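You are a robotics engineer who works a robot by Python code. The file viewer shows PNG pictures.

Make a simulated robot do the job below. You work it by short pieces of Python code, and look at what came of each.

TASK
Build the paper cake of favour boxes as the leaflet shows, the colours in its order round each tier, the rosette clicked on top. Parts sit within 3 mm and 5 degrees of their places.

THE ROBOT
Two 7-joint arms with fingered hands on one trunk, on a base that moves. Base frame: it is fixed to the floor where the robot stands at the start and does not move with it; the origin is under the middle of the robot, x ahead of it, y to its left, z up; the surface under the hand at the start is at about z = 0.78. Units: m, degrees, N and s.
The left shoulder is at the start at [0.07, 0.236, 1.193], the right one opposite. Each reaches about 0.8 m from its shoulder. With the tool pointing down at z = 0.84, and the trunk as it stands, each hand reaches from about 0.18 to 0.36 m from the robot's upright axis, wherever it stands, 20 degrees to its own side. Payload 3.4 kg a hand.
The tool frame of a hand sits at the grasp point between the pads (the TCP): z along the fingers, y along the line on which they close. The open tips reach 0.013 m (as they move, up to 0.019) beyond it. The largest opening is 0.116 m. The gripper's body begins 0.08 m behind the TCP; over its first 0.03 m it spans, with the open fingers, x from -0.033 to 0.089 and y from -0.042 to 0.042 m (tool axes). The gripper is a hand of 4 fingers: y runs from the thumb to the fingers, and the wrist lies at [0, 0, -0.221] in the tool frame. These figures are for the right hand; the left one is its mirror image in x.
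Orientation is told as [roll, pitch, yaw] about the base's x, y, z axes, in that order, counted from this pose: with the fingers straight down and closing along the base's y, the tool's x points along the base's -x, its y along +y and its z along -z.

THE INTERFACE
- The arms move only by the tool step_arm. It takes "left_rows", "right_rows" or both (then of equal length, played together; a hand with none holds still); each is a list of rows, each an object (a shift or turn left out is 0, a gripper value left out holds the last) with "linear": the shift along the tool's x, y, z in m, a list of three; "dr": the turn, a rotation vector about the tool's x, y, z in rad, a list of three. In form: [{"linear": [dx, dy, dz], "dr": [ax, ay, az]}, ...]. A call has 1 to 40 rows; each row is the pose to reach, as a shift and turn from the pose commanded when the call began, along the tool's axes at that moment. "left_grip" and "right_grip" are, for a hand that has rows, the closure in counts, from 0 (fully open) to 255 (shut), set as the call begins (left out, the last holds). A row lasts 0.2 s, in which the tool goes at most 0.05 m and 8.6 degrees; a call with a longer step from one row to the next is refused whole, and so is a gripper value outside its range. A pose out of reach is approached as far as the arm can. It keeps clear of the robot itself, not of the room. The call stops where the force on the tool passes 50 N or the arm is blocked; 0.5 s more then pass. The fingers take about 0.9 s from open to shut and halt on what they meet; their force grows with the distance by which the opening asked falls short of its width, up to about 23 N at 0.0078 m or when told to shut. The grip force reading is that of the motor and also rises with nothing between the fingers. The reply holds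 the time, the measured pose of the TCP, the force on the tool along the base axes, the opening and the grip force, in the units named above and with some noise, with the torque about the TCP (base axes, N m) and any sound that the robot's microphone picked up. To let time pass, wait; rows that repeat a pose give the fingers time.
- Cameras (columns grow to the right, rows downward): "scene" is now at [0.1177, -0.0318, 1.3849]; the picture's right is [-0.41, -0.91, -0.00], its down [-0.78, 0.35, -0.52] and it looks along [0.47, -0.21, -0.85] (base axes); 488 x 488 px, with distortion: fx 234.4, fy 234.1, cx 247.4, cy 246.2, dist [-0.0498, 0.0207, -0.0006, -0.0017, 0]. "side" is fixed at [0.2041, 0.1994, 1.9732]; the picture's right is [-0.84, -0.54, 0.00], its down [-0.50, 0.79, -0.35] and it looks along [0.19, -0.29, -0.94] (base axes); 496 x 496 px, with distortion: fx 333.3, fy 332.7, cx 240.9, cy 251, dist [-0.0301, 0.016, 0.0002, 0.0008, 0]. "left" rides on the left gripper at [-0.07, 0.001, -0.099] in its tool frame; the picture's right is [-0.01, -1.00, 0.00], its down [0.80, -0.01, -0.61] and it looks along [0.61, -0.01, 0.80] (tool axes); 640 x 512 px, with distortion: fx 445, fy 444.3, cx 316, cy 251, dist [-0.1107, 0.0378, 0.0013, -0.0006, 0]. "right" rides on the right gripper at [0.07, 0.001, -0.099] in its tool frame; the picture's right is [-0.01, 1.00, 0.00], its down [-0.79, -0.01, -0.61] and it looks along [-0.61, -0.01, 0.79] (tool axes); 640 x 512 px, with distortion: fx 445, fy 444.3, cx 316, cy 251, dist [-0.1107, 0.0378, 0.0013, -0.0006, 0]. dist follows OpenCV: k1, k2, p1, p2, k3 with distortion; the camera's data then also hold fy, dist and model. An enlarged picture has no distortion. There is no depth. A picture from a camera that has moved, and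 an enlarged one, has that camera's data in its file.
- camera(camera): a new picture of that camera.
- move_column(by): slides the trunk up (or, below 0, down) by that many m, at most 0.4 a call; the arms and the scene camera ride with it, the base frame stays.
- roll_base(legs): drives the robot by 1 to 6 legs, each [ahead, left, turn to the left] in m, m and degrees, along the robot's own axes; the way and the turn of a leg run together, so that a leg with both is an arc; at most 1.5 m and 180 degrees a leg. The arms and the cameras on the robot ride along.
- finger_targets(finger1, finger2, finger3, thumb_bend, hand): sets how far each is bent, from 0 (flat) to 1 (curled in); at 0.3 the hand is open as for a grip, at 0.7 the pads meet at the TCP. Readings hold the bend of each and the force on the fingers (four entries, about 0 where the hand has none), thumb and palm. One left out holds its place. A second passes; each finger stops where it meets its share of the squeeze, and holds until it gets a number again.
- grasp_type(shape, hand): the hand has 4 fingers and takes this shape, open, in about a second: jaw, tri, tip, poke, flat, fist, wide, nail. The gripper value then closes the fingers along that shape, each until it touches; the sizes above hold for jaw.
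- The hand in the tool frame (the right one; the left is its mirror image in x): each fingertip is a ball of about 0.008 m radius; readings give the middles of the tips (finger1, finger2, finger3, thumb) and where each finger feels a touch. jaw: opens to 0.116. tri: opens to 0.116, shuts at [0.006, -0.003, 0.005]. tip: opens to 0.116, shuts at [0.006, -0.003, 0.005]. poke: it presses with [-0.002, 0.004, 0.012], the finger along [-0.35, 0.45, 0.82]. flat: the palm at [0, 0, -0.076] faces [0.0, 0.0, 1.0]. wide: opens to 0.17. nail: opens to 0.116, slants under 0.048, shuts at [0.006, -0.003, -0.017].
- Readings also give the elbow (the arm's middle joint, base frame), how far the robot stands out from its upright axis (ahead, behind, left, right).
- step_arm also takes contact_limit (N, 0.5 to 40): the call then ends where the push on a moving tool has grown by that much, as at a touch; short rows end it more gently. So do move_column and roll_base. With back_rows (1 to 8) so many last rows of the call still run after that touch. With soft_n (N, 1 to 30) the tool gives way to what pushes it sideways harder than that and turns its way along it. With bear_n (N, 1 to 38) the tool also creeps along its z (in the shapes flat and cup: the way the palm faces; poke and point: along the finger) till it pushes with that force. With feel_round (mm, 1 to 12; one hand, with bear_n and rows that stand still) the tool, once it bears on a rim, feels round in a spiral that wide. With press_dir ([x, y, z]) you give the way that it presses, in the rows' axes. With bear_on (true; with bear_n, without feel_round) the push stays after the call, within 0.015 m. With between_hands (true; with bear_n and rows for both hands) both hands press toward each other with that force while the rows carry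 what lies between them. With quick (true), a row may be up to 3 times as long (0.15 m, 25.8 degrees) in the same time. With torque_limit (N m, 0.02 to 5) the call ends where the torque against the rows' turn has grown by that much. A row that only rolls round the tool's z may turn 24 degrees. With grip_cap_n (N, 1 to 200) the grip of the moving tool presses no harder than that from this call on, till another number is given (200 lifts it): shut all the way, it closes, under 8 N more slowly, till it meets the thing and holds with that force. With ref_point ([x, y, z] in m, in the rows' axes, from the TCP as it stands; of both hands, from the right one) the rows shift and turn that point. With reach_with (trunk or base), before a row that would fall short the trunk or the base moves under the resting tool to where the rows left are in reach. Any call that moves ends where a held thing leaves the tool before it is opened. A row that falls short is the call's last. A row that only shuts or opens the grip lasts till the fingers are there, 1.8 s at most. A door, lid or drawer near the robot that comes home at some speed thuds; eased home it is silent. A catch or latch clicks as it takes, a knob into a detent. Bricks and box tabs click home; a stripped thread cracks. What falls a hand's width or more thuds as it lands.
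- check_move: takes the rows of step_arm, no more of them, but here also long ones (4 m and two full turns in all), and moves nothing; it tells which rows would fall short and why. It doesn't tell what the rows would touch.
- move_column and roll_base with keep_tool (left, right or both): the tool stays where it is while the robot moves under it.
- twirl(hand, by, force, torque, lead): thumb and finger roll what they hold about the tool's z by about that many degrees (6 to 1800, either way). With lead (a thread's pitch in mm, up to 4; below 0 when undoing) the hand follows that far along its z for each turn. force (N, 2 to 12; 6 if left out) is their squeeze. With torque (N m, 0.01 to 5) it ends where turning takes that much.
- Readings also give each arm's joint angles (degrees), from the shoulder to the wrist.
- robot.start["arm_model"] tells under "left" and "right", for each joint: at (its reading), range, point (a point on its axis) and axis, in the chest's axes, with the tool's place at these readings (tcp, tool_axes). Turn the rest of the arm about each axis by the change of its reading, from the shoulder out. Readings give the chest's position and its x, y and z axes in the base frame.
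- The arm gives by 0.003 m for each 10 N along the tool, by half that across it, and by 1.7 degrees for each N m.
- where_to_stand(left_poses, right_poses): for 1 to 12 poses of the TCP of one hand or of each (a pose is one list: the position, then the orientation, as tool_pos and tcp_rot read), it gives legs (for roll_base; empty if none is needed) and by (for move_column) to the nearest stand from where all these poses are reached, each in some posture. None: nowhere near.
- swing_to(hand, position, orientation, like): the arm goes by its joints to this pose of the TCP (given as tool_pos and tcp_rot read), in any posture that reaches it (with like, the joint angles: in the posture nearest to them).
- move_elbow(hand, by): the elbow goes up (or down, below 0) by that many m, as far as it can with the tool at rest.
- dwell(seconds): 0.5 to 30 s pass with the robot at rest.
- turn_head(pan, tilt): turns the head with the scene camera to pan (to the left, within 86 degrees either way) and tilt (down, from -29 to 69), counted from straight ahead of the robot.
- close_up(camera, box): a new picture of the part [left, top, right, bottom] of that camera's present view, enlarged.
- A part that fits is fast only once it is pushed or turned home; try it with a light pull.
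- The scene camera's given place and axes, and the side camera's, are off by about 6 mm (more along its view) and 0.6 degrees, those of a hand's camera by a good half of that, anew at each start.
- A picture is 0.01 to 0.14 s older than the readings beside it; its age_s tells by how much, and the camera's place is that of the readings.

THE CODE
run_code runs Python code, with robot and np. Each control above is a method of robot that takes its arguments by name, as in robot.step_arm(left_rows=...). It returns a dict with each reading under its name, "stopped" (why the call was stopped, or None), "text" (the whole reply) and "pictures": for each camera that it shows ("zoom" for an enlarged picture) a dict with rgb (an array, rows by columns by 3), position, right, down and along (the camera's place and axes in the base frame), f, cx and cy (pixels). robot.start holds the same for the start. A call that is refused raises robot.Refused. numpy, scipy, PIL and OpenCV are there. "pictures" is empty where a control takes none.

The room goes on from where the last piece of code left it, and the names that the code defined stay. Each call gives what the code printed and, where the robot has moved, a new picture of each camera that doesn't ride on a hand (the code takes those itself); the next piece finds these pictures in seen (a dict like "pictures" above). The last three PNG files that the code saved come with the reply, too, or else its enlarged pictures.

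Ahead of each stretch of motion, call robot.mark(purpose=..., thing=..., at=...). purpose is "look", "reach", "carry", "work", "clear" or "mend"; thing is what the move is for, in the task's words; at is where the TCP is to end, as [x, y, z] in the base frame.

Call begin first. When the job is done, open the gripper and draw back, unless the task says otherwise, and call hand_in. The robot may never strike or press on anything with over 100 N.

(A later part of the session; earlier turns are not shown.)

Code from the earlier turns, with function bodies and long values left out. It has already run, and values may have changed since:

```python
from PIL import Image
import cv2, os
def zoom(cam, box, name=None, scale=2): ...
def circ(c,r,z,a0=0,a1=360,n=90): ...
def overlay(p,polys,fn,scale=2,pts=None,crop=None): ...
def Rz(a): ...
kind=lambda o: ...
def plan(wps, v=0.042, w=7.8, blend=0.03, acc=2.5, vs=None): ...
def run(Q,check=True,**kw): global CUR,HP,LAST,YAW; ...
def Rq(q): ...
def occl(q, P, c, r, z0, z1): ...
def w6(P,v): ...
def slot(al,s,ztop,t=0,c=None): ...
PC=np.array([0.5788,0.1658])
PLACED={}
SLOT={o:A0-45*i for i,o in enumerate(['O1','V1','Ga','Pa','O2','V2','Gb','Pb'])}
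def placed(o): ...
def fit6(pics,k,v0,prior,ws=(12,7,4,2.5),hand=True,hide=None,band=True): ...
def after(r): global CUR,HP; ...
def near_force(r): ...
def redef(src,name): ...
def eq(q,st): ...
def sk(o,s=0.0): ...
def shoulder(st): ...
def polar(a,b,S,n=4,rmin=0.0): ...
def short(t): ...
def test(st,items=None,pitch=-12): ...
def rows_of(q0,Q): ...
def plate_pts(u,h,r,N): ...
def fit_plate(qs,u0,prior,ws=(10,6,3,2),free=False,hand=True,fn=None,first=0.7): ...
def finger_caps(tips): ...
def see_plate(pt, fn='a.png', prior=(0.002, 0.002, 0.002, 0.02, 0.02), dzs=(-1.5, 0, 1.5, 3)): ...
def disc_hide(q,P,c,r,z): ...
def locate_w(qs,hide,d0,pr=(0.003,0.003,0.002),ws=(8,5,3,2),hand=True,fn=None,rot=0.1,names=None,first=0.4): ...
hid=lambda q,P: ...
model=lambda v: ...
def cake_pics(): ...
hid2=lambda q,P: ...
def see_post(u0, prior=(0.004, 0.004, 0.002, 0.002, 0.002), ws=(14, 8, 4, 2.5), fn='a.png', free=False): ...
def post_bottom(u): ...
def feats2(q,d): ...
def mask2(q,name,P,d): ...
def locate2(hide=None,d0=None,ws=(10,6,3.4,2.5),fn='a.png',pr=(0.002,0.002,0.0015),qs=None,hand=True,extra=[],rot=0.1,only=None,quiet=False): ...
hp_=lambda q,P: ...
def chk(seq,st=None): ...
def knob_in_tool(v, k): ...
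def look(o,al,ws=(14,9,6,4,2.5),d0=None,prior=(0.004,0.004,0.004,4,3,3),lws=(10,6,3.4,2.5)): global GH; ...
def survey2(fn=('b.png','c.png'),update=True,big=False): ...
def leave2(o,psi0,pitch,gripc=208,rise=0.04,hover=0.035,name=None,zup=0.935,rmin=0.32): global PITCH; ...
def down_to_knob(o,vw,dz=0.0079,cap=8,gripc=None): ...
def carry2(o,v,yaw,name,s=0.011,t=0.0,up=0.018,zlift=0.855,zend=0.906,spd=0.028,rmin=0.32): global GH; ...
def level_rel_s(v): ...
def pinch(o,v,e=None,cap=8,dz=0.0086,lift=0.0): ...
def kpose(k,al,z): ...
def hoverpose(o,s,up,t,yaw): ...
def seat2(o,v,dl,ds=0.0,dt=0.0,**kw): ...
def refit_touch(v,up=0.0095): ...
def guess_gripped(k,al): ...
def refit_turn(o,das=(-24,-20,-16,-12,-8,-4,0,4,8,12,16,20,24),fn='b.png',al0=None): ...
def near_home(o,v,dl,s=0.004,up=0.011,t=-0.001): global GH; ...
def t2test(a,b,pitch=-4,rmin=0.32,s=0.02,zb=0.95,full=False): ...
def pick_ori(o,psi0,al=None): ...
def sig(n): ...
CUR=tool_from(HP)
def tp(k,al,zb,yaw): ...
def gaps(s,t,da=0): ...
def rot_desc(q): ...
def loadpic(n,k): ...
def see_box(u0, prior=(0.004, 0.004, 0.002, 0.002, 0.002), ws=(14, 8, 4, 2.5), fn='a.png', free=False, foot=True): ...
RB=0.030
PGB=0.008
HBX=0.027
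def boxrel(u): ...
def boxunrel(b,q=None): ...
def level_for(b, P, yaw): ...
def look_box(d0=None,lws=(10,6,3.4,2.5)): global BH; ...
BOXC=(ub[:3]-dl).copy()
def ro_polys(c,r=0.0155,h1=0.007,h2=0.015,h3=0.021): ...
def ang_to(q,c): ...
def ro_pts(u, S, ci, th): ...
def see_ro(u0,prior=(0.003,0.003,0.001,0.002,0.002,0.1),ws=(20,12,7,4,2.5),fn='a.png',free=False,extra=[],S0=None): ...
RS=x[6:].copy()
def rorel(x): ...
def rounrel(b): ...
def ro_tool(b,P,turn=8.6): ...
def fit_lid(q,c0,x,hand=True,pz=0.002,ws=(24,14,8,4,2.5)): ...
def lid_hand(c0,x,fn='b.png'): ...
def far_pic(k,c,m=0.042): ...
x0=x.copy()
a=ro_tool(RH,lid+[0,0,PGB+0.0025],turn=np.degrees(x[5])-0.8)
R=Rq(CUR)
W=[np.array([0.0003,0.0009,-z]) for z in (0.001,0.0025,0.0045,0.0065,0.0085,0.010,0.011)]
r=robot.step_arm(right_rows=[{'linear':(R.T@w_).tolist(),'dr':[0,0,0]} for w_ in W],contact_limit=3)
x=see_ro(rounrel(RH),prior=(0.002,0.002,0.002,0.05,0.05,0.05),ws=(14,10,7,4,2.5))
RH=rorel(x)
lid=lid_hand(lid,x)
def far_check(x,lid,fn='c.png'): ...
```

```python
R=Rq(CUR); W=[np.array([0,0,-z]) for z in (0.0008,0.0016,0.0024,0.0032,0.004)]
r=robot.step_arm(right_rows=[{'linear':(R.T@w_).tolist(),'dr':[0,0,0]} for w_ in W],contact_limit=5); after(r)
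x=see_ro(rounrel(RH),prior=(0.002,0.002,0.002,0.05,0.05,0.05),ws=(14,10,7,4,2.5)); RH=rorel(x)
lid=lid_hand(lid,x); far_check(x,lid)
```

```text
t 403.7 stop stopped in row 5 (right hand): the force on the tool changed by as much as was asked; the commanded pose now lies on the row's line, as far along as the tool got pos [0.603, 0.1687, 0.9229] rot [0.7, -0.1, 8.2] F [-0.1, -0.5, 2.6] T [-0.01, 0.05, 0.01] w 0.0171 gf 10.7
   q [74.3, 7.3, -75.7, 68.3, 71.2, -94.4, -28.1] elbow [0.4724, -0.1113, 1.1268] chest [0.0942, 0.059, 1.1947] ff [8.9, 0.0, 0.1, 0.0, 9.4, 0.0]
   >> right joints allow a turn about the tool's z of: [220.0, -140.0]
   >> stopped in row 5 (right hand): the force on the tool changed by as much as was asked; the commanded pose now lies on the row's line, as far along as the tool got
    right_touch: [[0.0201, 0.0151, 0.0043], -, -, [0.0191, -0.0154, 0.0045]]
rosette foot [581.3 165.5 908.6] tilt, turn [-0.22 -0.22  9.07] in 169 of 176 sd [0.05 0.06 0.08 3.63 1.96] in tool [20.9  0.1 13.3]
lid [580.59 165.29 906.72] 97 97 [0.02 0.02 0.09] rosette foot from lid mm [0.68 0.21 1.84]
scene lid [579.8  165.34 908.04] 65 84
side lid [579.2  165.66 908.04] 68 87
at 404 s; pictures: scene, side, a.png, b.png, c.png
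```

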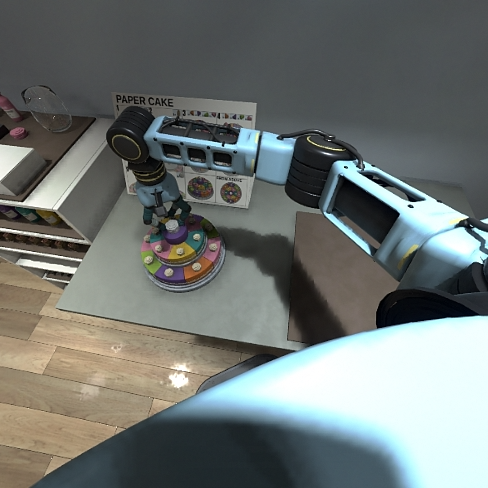

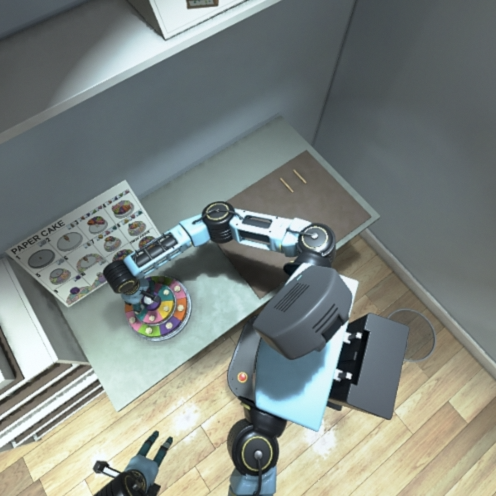

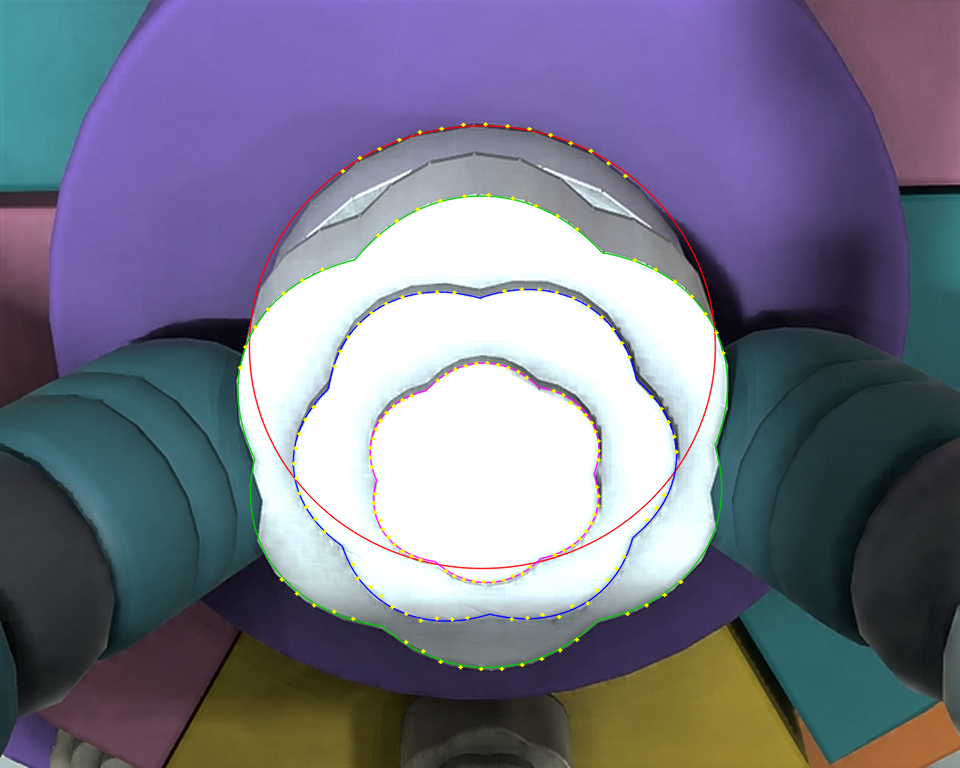

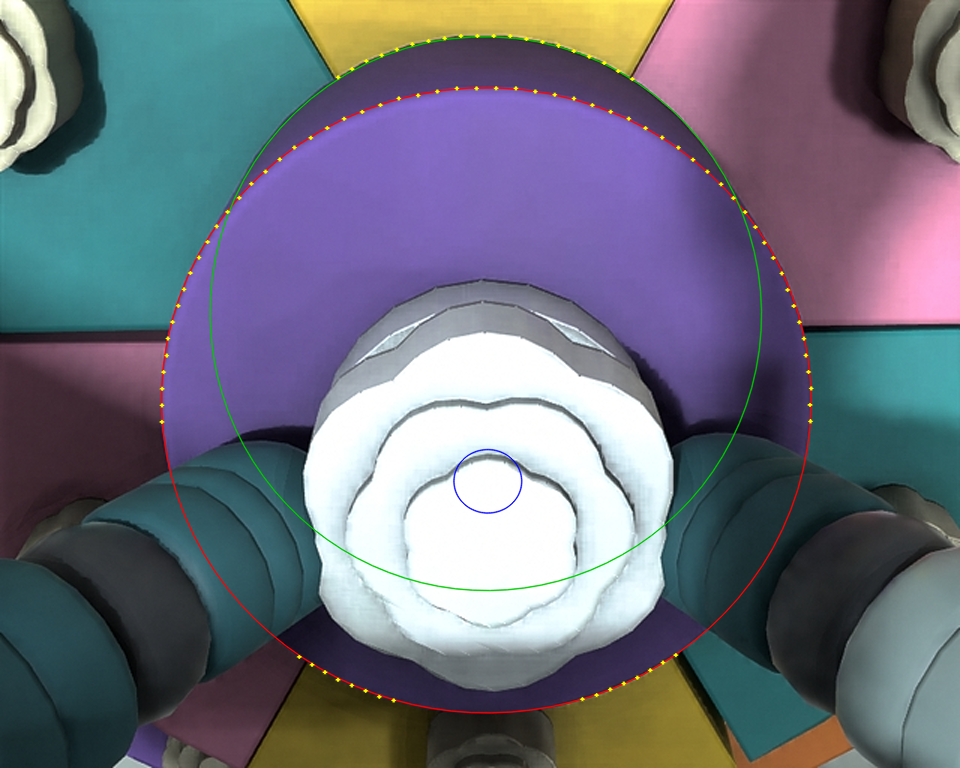

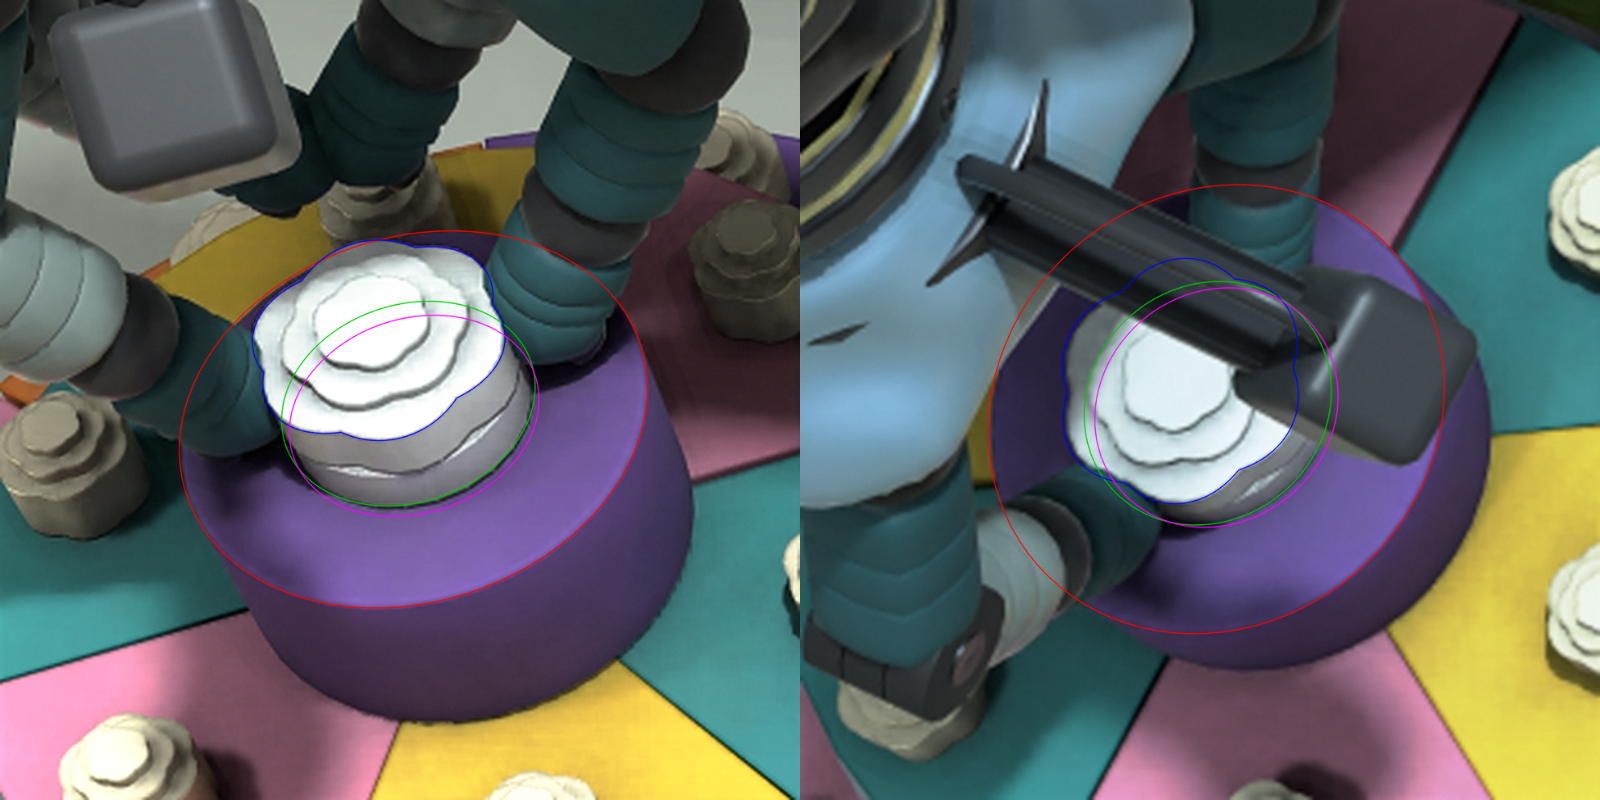

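```python
z0=CUR[2]; lid0=lid.copy(); R=Rq(CUR); W=[np.array([0,0,z]) for z in (0.0015,0.0035,0.005)]
r=robot.step_arm(right_rows=[{'linear':(R.T@w_).tolist(),'dr':[0,0,0]} for w_ in W],contact_limit=5); after(r)
x=see_ro(rounrel(RH),prior=(0.002,0.002,0.002,0.05,0.05,0.05),ws=(14,10,7,4,2.5)); RH=rorel(x)
lid=lid_hand(lid+[0,0,(CUR[2]-z0)*0.5],x); print('hand rose',CUR[2]-z0,'lid rose',lid[2]-lid0[2])
q=zoom('scene',[164,221,188,245],'a.png',2)
```

```text
t 404.7 stop None pos [0.6017, 0.1683, 0.9267] rot [0.7, -0.2, 8.2] F [0.8, 0.5, -1.1] T [0.0, 0.03, -0.03] w 0.0171 gf 10.3
   q [74.5, 7.5, -75.5, 68.9, 71.3, -94.9, -27.8] elbow [0.4716, -0.1121, 1.1262] chest [0.0943, 0.059, 1.1948] ff [8.5, 0.0, 0.1, 0.1, 8.7, 0.0]
   >> right joints allow a turn about the tool's z of: [220.0, -140.0]
    right_touch: [[0.0206, 0.015, 0.0026], -, -, [0.0206, -0.0153, 0.0044]]
rosette foot [580.7 165.2 912.6] tilt, turn [-0.54 -0.5   9.03] in 162 of 174 sd [0.05 0.06 0.08 3.71 1.96] in tool [20.9  0.  13.7]
lid [580.05 164.98 910.85] 97 98 [0.02 0.02 0.09] rosette foot from lid mm [0.69 0.18 1.73]
hand rose 0.004491933983497676 lid rose 0.004135361782773961
at 405 s; pictures: scene, side, b.png, a.png
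```

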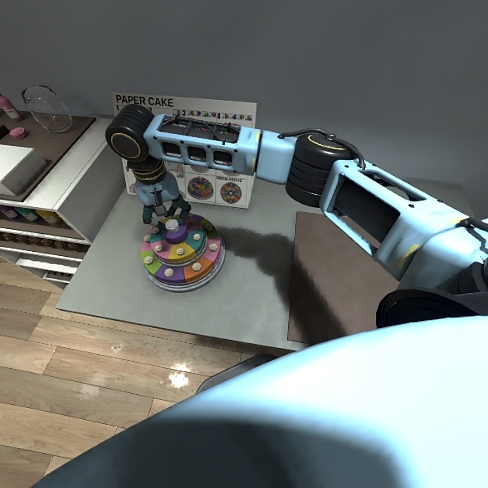

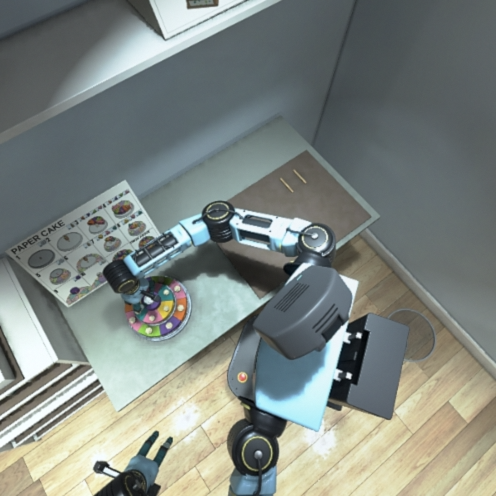

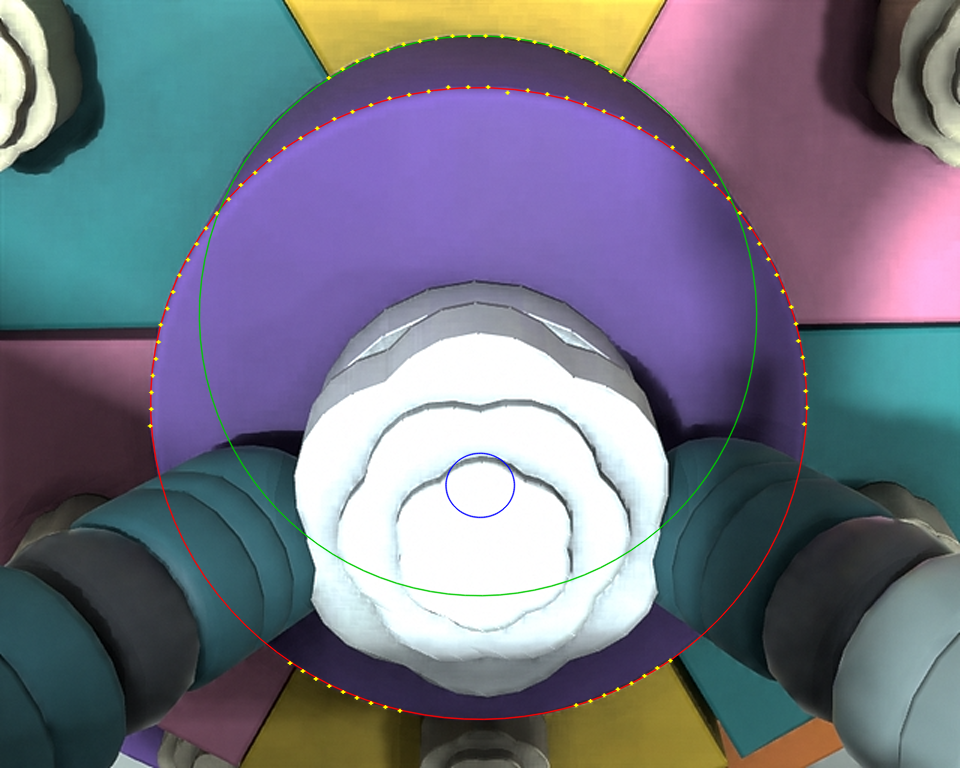

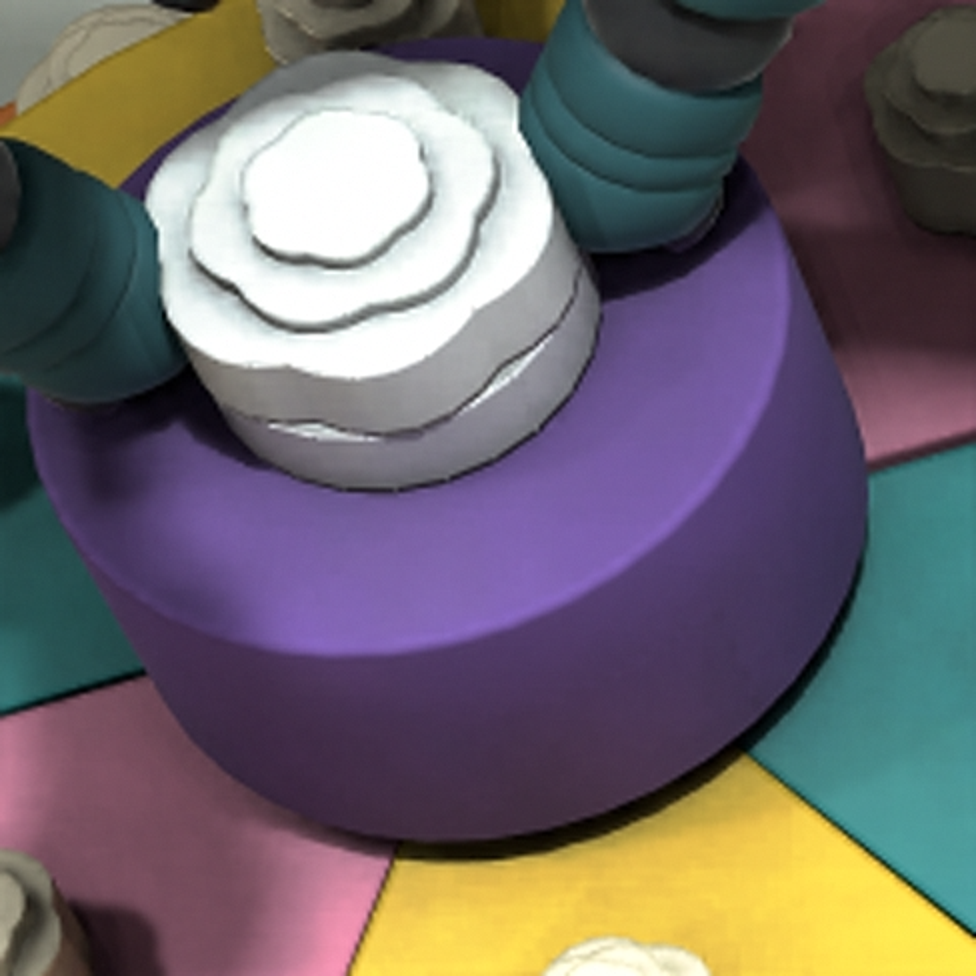

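```python
R=Rq(CUR); W=[np.array([0,0,-z]) for z in (0.0015,0.003,0.0042,0.005)]
r=robot.step_arm(right_rows=[{'linear':(R.T@w_).tolist(),'dr':[0,0,0]} for w_ in W],contact_limit=3); after(r)
x=see_ro(rounrel(RH),prior=(0.002,0.002,0.002,0.05,0.05,0.05),ws=(14,10,7,4,2.5)); RH=rorel(x)
lid=lid_hand(lid0,x); print('lid vs before the pull',np.round((lid-lid0)*1000,2))
dl=locate2(lambda q,P:occl(q,P,x[:3],0.018,x[2],x[2]+0.018),d0=lid-BOXC); print('lid in map',lid-dl,'from PC',np.round((lid-dl)[:2]-PC,4))
```

```text
t 405.8 stop None pos [0.6017, 0.168, 0.9218] rot [0.7, -0.2, 8.1] F [0.2, -0.5, 2.6] T [0.0, 0.04, 0.0] w 0.0171 gf 9.9
   q [74.2, 7.4, -75.6, 68.6, 71.1, -94.5, -27.9] elbow [0.4728, -0.1167, 1.1275] chest [0.0942, 0.0589, 1.1949] ff [8.5, 0.1, 0.0, 0.0, 9.1, 0.0]
   >> right joints allow a turn about the tool's z of: [220.0, -140.0]
    right_touch: [[0.0193, 0.0159, 0.0034], -, -, [0.0196, -0.0148, 0.0047]]
rosette foot [581.1 164.9 908.7] tilt, turn [-0.35 -0.35  8.99] in 161 of 174 sd [0.05 0.06 0.08 3.66 1.97] in tool [20.9  0.1 13.4]
lid [580.47 164.68 906.84] 96 96 [0.02 0.03 0.09] rosette foot from lid mm [0.68 0.23 1.85]
lid vs before the pull [-0.13 -0.6   0.13]
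map->cam mm [ 1.04 -0.46 -0.76] deg [-0.09  0.02  0.12] sd [0.04 0.03 0.07] G2 13/13 P2 10/10 y2 27/30 p2 22/25 t1 16/16 O1 6/6 G1 10/11 P1 12/12 p1 14/14 t2 13/13
lid in map [0.5794 0.1651 0.9076] from PC [ 0.0006 -0.0007]
at 406 s; pictures: scene, side, b.png, a.png
```

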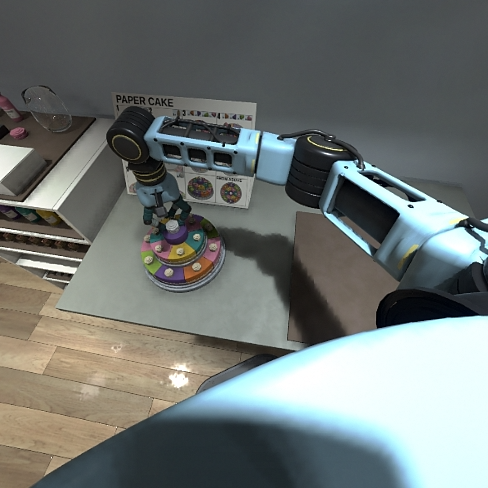

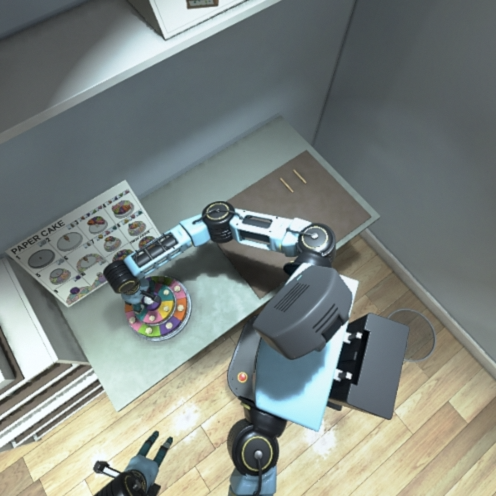

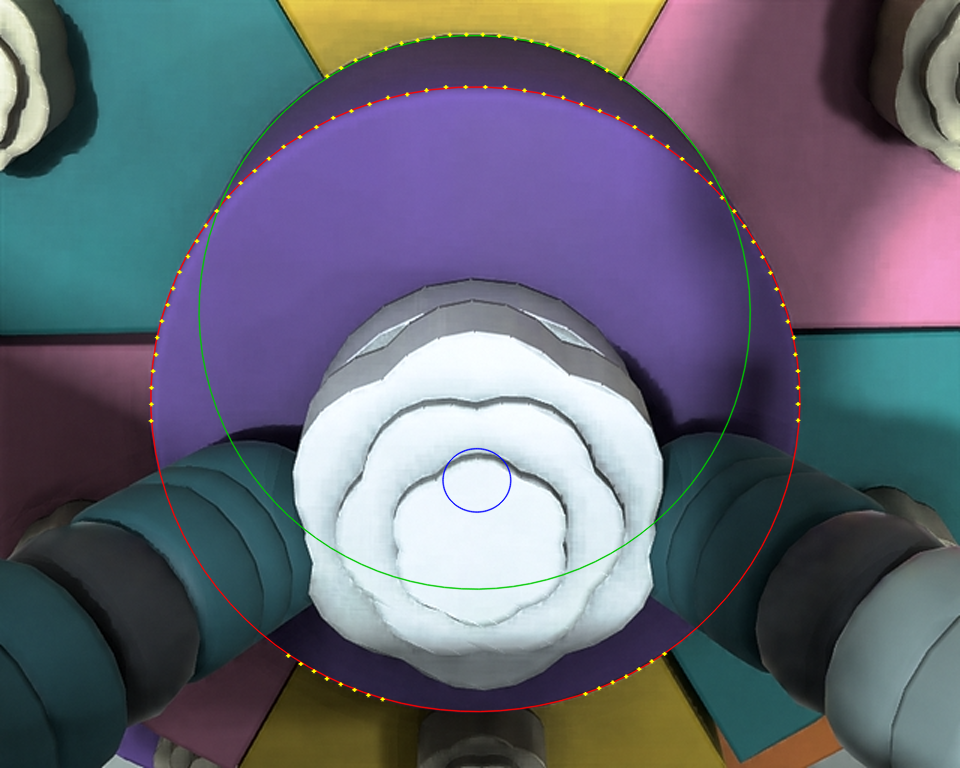

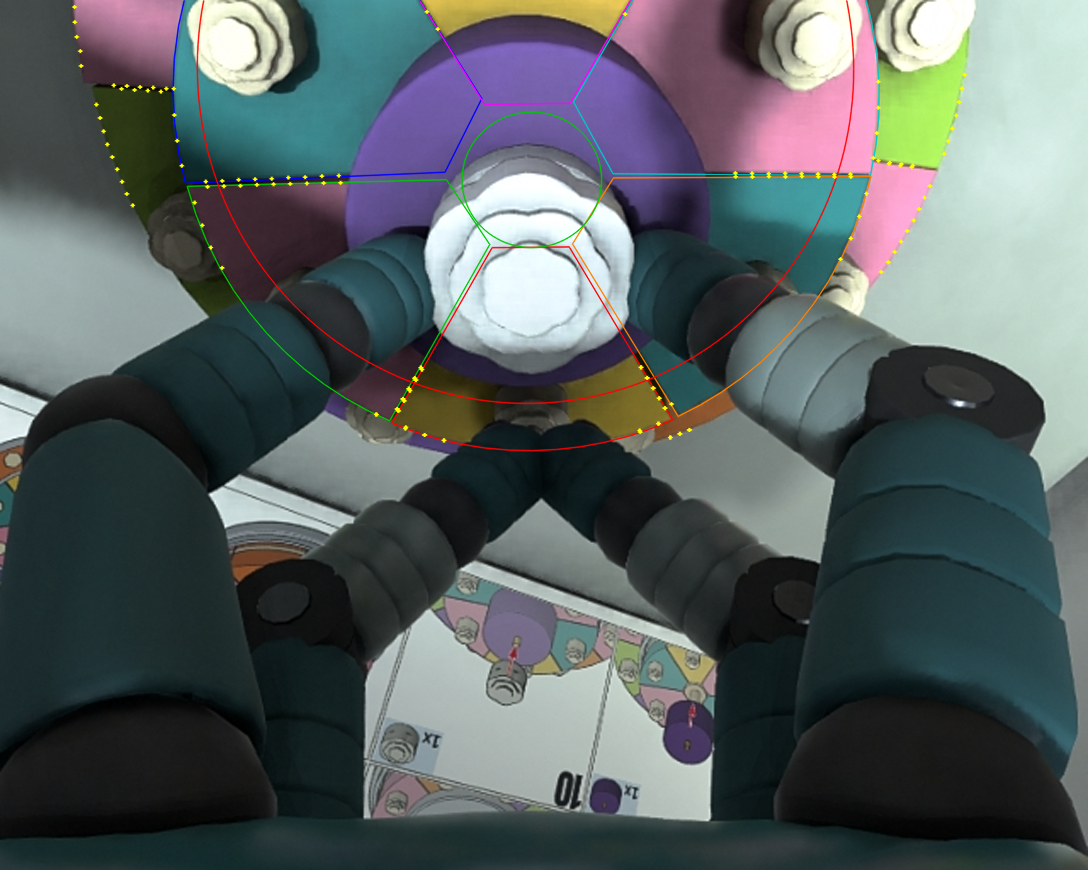

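```python
s0=CUR.copy(); s0[2]+=0.0009; st_=CUR.copy(); st_[2]+=0.003
l=CUR.copy(); l[2]=0.99; end=np.array([0.50,-0.14,1.0,CUR[3]-12,0,0])
Q=plan([st_,l,end],vs=[0.026,0.042],blend=[0.02,0.03,0.03])
robot.mark(purpose='clear',thing='paper cake',at=end[:3].tolist())
r=run(np.vstack([s0,st_,Q]),right_grip=80)
print(r['right_width'])
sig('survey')
out=survey2(fn=('b.png','c.png'))
```

```text
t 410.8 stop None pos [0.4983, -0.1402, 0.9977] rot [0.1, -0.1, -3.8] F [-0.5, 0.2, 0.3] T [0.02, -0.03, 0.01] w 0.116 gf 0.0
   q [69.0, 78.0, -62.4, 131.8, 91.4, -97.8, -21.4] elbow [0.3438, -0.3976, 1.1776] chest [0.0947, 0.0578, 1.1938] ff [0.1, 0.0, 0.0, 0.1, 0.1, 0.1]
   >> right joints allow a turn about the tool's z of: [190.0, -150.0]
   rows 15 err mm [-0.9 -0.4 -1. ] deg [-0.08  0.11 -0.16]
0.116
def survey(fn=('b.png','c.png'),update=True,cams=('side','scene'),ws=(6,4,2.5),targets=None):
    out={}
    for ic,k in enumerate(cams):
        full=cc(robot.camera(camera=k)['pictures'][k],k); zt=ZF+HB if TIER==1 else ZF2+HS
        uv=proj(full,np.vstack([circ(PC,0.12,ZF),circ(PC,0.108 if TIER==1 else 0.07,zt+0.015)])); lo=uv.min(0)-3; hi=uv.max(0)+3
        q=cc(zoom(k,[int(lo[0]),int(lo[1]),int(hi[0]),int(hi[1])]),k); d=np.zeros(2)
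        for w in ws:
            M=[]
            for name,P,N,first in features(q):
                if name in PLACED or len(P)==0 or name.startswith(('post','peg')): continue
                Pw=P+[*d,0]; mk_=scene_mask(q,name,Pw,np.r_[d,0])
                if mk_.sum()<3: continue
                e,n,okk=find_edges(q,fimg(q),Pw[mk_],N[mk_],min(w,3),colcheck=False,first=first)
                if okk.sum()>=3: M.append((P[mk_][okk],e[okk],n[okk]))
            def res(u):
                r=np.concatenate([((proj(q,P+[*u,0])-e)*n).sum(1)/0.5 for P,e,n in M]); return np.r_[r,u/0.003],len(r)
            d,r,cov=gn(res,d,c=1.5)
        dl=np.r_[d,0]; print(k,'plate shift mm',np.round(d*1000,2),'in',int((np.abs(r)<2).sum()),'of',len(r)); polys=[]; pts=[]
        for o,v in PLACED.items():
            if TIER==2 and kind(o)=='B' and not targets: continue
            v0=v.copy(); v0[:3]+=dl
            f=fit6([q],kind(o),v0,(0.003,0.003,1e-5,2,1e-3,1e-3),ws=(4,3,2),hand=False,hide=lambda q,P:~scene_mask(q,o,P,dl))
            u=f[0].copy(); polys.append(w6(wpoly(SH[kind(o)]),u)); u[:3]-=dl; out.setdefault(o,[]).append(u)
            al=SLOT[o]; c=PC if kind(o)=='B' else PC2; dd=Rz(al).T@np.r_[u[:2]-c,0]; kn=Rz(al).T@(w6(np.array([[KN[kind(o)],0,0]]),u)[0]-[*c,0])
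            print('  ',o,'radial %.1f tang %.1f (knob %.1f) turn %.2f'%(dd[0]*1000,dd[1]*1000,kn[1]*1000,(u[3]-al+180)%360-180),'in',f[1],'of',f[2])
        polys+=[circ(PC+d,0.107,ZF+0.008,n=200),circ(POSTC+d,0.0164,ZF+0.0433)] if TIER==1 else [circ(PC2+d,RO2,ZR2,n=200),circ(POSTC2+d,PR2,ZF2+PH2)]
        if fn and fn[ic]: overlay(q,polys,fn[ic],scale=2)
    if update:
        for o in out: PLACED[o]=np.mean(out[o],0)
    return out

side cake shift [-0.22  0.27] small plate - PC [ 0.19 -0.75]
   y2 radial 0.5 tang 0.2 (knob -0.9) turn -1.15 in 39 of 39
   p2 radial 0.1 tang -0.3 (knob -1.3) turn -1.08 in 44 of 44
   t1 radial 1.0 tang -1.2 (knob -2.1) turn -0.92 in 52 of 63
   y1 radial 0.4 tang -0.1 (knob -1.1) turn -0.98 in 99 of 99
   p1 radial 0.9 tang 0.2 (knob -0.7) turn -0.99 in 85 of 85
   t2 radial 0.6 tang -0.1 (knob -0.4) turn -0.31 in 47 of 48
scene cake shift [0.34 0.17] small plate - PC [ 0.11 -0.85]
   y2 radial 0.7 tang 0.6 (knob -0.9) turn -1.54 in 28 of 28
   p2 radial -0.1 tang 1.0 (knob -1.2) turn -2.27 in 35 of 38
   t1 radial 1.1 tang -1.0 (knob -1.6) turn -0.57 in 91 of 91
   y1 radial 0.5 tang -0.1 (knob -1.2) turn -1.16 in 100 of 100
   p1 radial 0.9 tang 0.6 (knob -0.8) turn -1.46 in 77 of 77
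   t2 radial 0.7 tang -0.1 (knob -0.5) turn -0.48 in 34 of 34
at 411 s; pictures: scene, side, b.png, c.png
```

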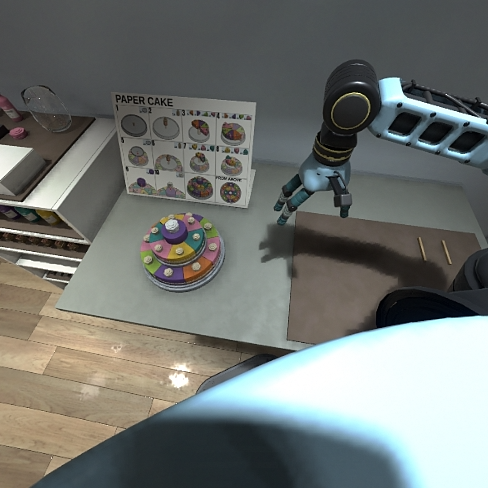

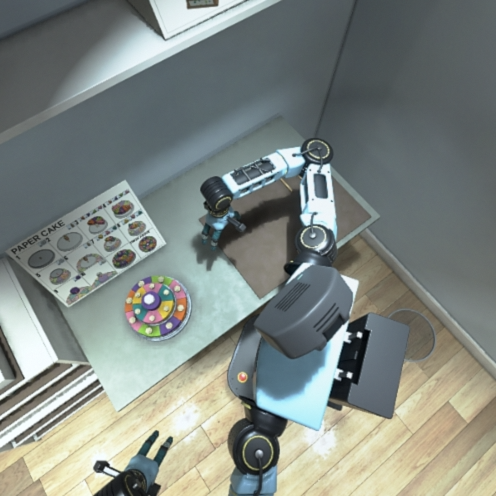

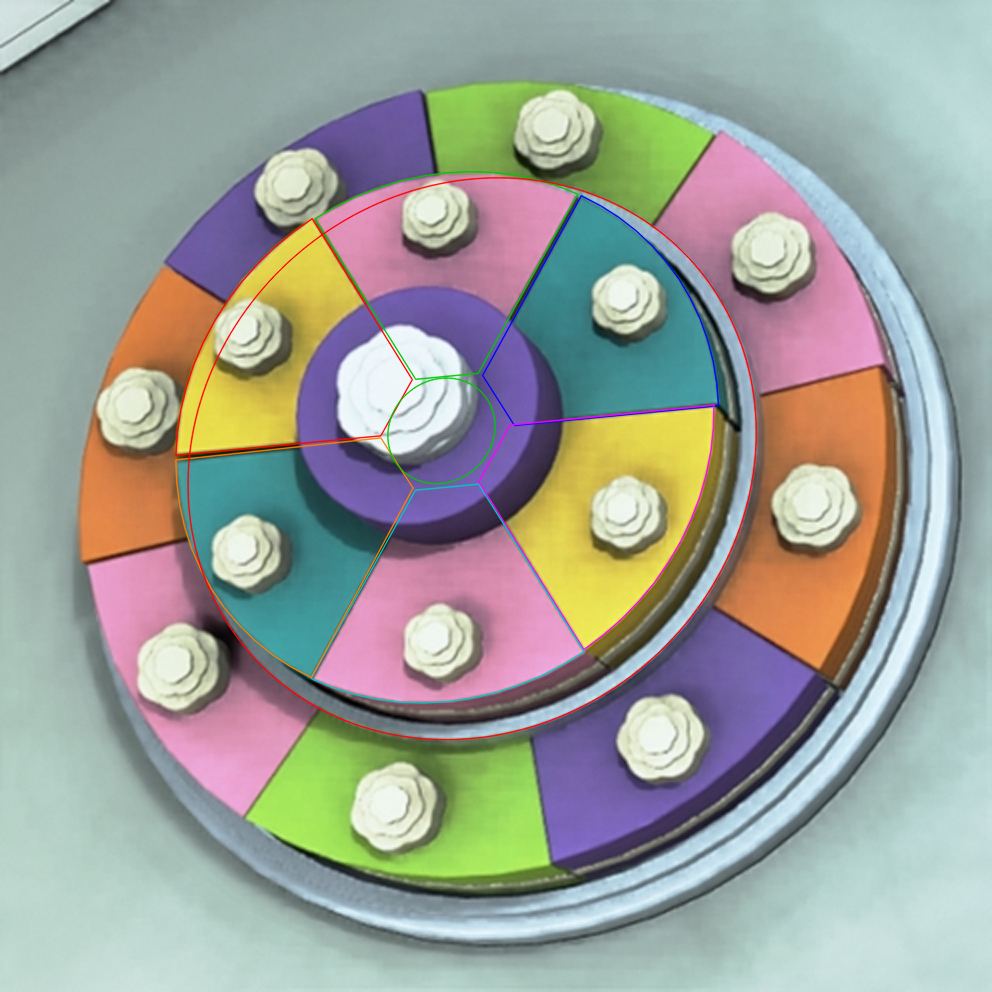

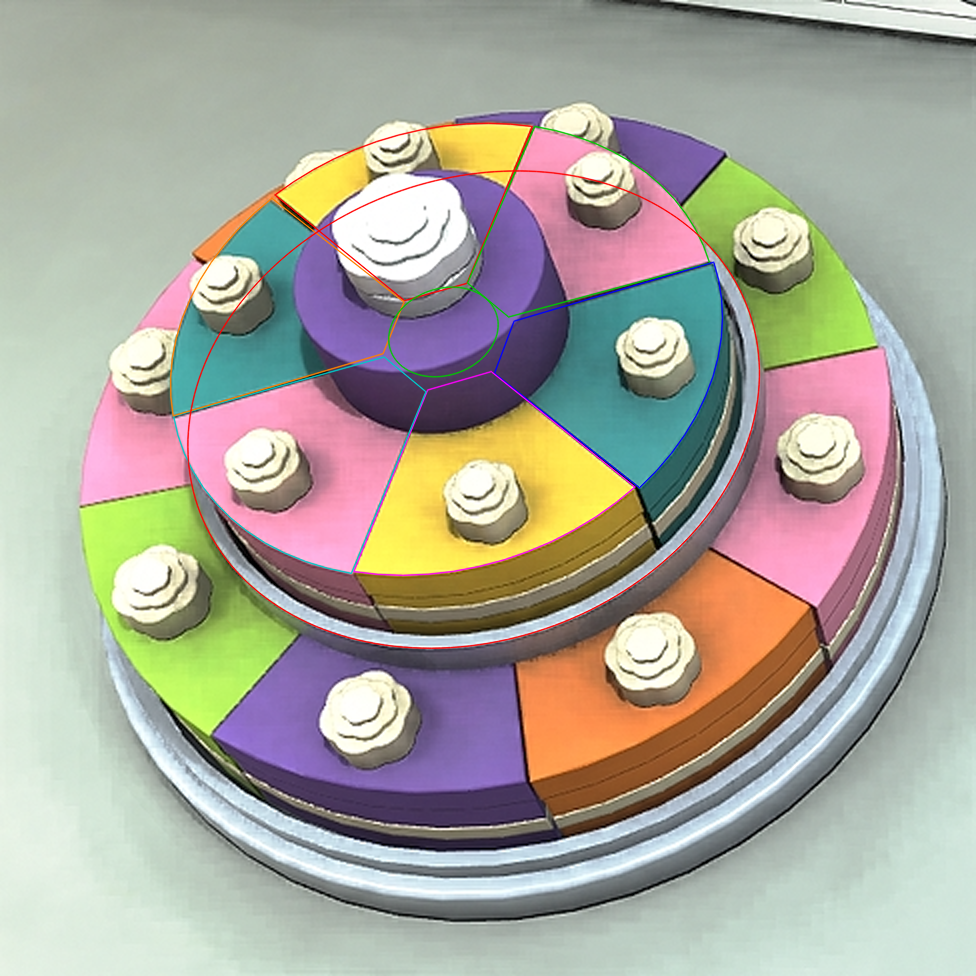

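```python
qs2=cake_pics(); T2=np.radians(np.arange(0,361,2.))
for o in PLACED:
    k=kind(o); al=SLOT[o]; u=PLACED[o]
    if k=='B':
        us=[]
        for q in qs2:
            dq=locate2(None,np.zeros(3),ws=(6,3.4,2.5),fn=None,pr=(0.003,0.003,1e-5),qs=[q],hand=False,rot=0.001,only=lambda n:n[0].isupper(),quiet=True)
            v0=u.copy(); v0[:3]+=dq
            try:
                f=fit6([q],'B',v0,(0.001,0.001,1e-5,1,1e-3,1e-3),ws=(4,3,2),hand=False,hide=lambda q,P:~mask2(q,o,P,dq)); w_=f[0].copy(); w_[:3]-=dq; us.append(w_)
            except ValueError: pass
        u=np.mean(us,0)
    mid=np.array([[0.065 if k=='B' else 0.043,0,0]]); d=Rz(al).T@(w6(mid,u)[0]-w6(mid,slot(al,0.0012,u[2]))[0])
    print(o,'middle off its place: radial %.1f tang %.1f mm, turn %.1f deg'%(d[0]*1000,d[1]*1000,(u[3]-al+180)%360-180))
ims=[]
for k in ('scene','side'):
    q=far_pic(k,BOXC); xx=np.r_[BOXC,0,0,np.radians(9)]
    u,ni,nn,sd,pts=fit_lid(q,BOXC,xx,hand=False,pz=1e-5,ws=(6,4,2.5)); xx[:3]=u; print(k,'lid from the plate centre mm',np.round((u[:2]-PC)*1000,1),ni,nn)
    ims.append(cv2.resize(overlay(q,[circ(u,RB,u[2]),circ(u,RB,u[2]-HBX),ro_pts(xx,RS,0,T2),ro_pts(xx,RS,1,T2)],None,scale=2),(700,700)))
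Image.fromarray(np.hstack(ims)).save('a.png')
s_=robot.start['pictures']['side']['rgb']; n_=robot.camera(camera='side')['pictures']['side']['rgb']
Image.fromarray(cv2.resize(np.hstack([np.asarray(s_),np.asarray(n_)]).astype(np.uint8),None,fx=1.7,fy=1.7,interpolation=cv2.INTER_CUBIC)).save('b.png')
_=zoom('scene',[105,85,265,245],'c.png',2)
```

```text
O1 middle off its place: radial -0.0 tang 0.3 mm, turn -0.5 deg
V1 middle off its place: radial 0.4 tang 0.1 mm, turn 0.3 deg
G2 middle off its place: radial -1.0 tang -0.2 mm, turn 0.3 deg
P2 middle off its place: radial 1.1 tang 0.2 mm, turn 0.2 deg
O2 middle off its place: radial -0.5 tang 0.5 mm, turn 0.6 deg
V2 middle off its place: radial -0.9 tang 0.5 mm, turn 0.0 deg
G1 middle off its place: radial -0.8 tang 0.6 mm, turn 0.1 deg
P1 middle off its place: radial -1.6 tang 0.4 mm, turn -0.4 deg
y2 middle off its place: radial -0.6 tang -1.4 mm, turn -1.3 deg
p2 middle off its place: radial -0.5 tang -1.3 mm, turn -1.7 deg
t1 middle off its place: radial 0.5 tang -1.3 mm, turn -0.7 deg
y1 middle off its place: radial -0.8 tang -0.1 mm, turn -1.1 deg
p1 middle off its place: radial -1.0 tang -0.1 mm, turn -1.2 deg
t2 middle off its place: radial -1.3 tang -0.8 mm, turn -0.4 deg
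scene lid from the plate centre mm [ 0.7 -1.3] 80 129
side lid from the plate centre mm [ 0.  -0.9] 91 161
at 411 s; pictures: a.png, b.png, c.png
```

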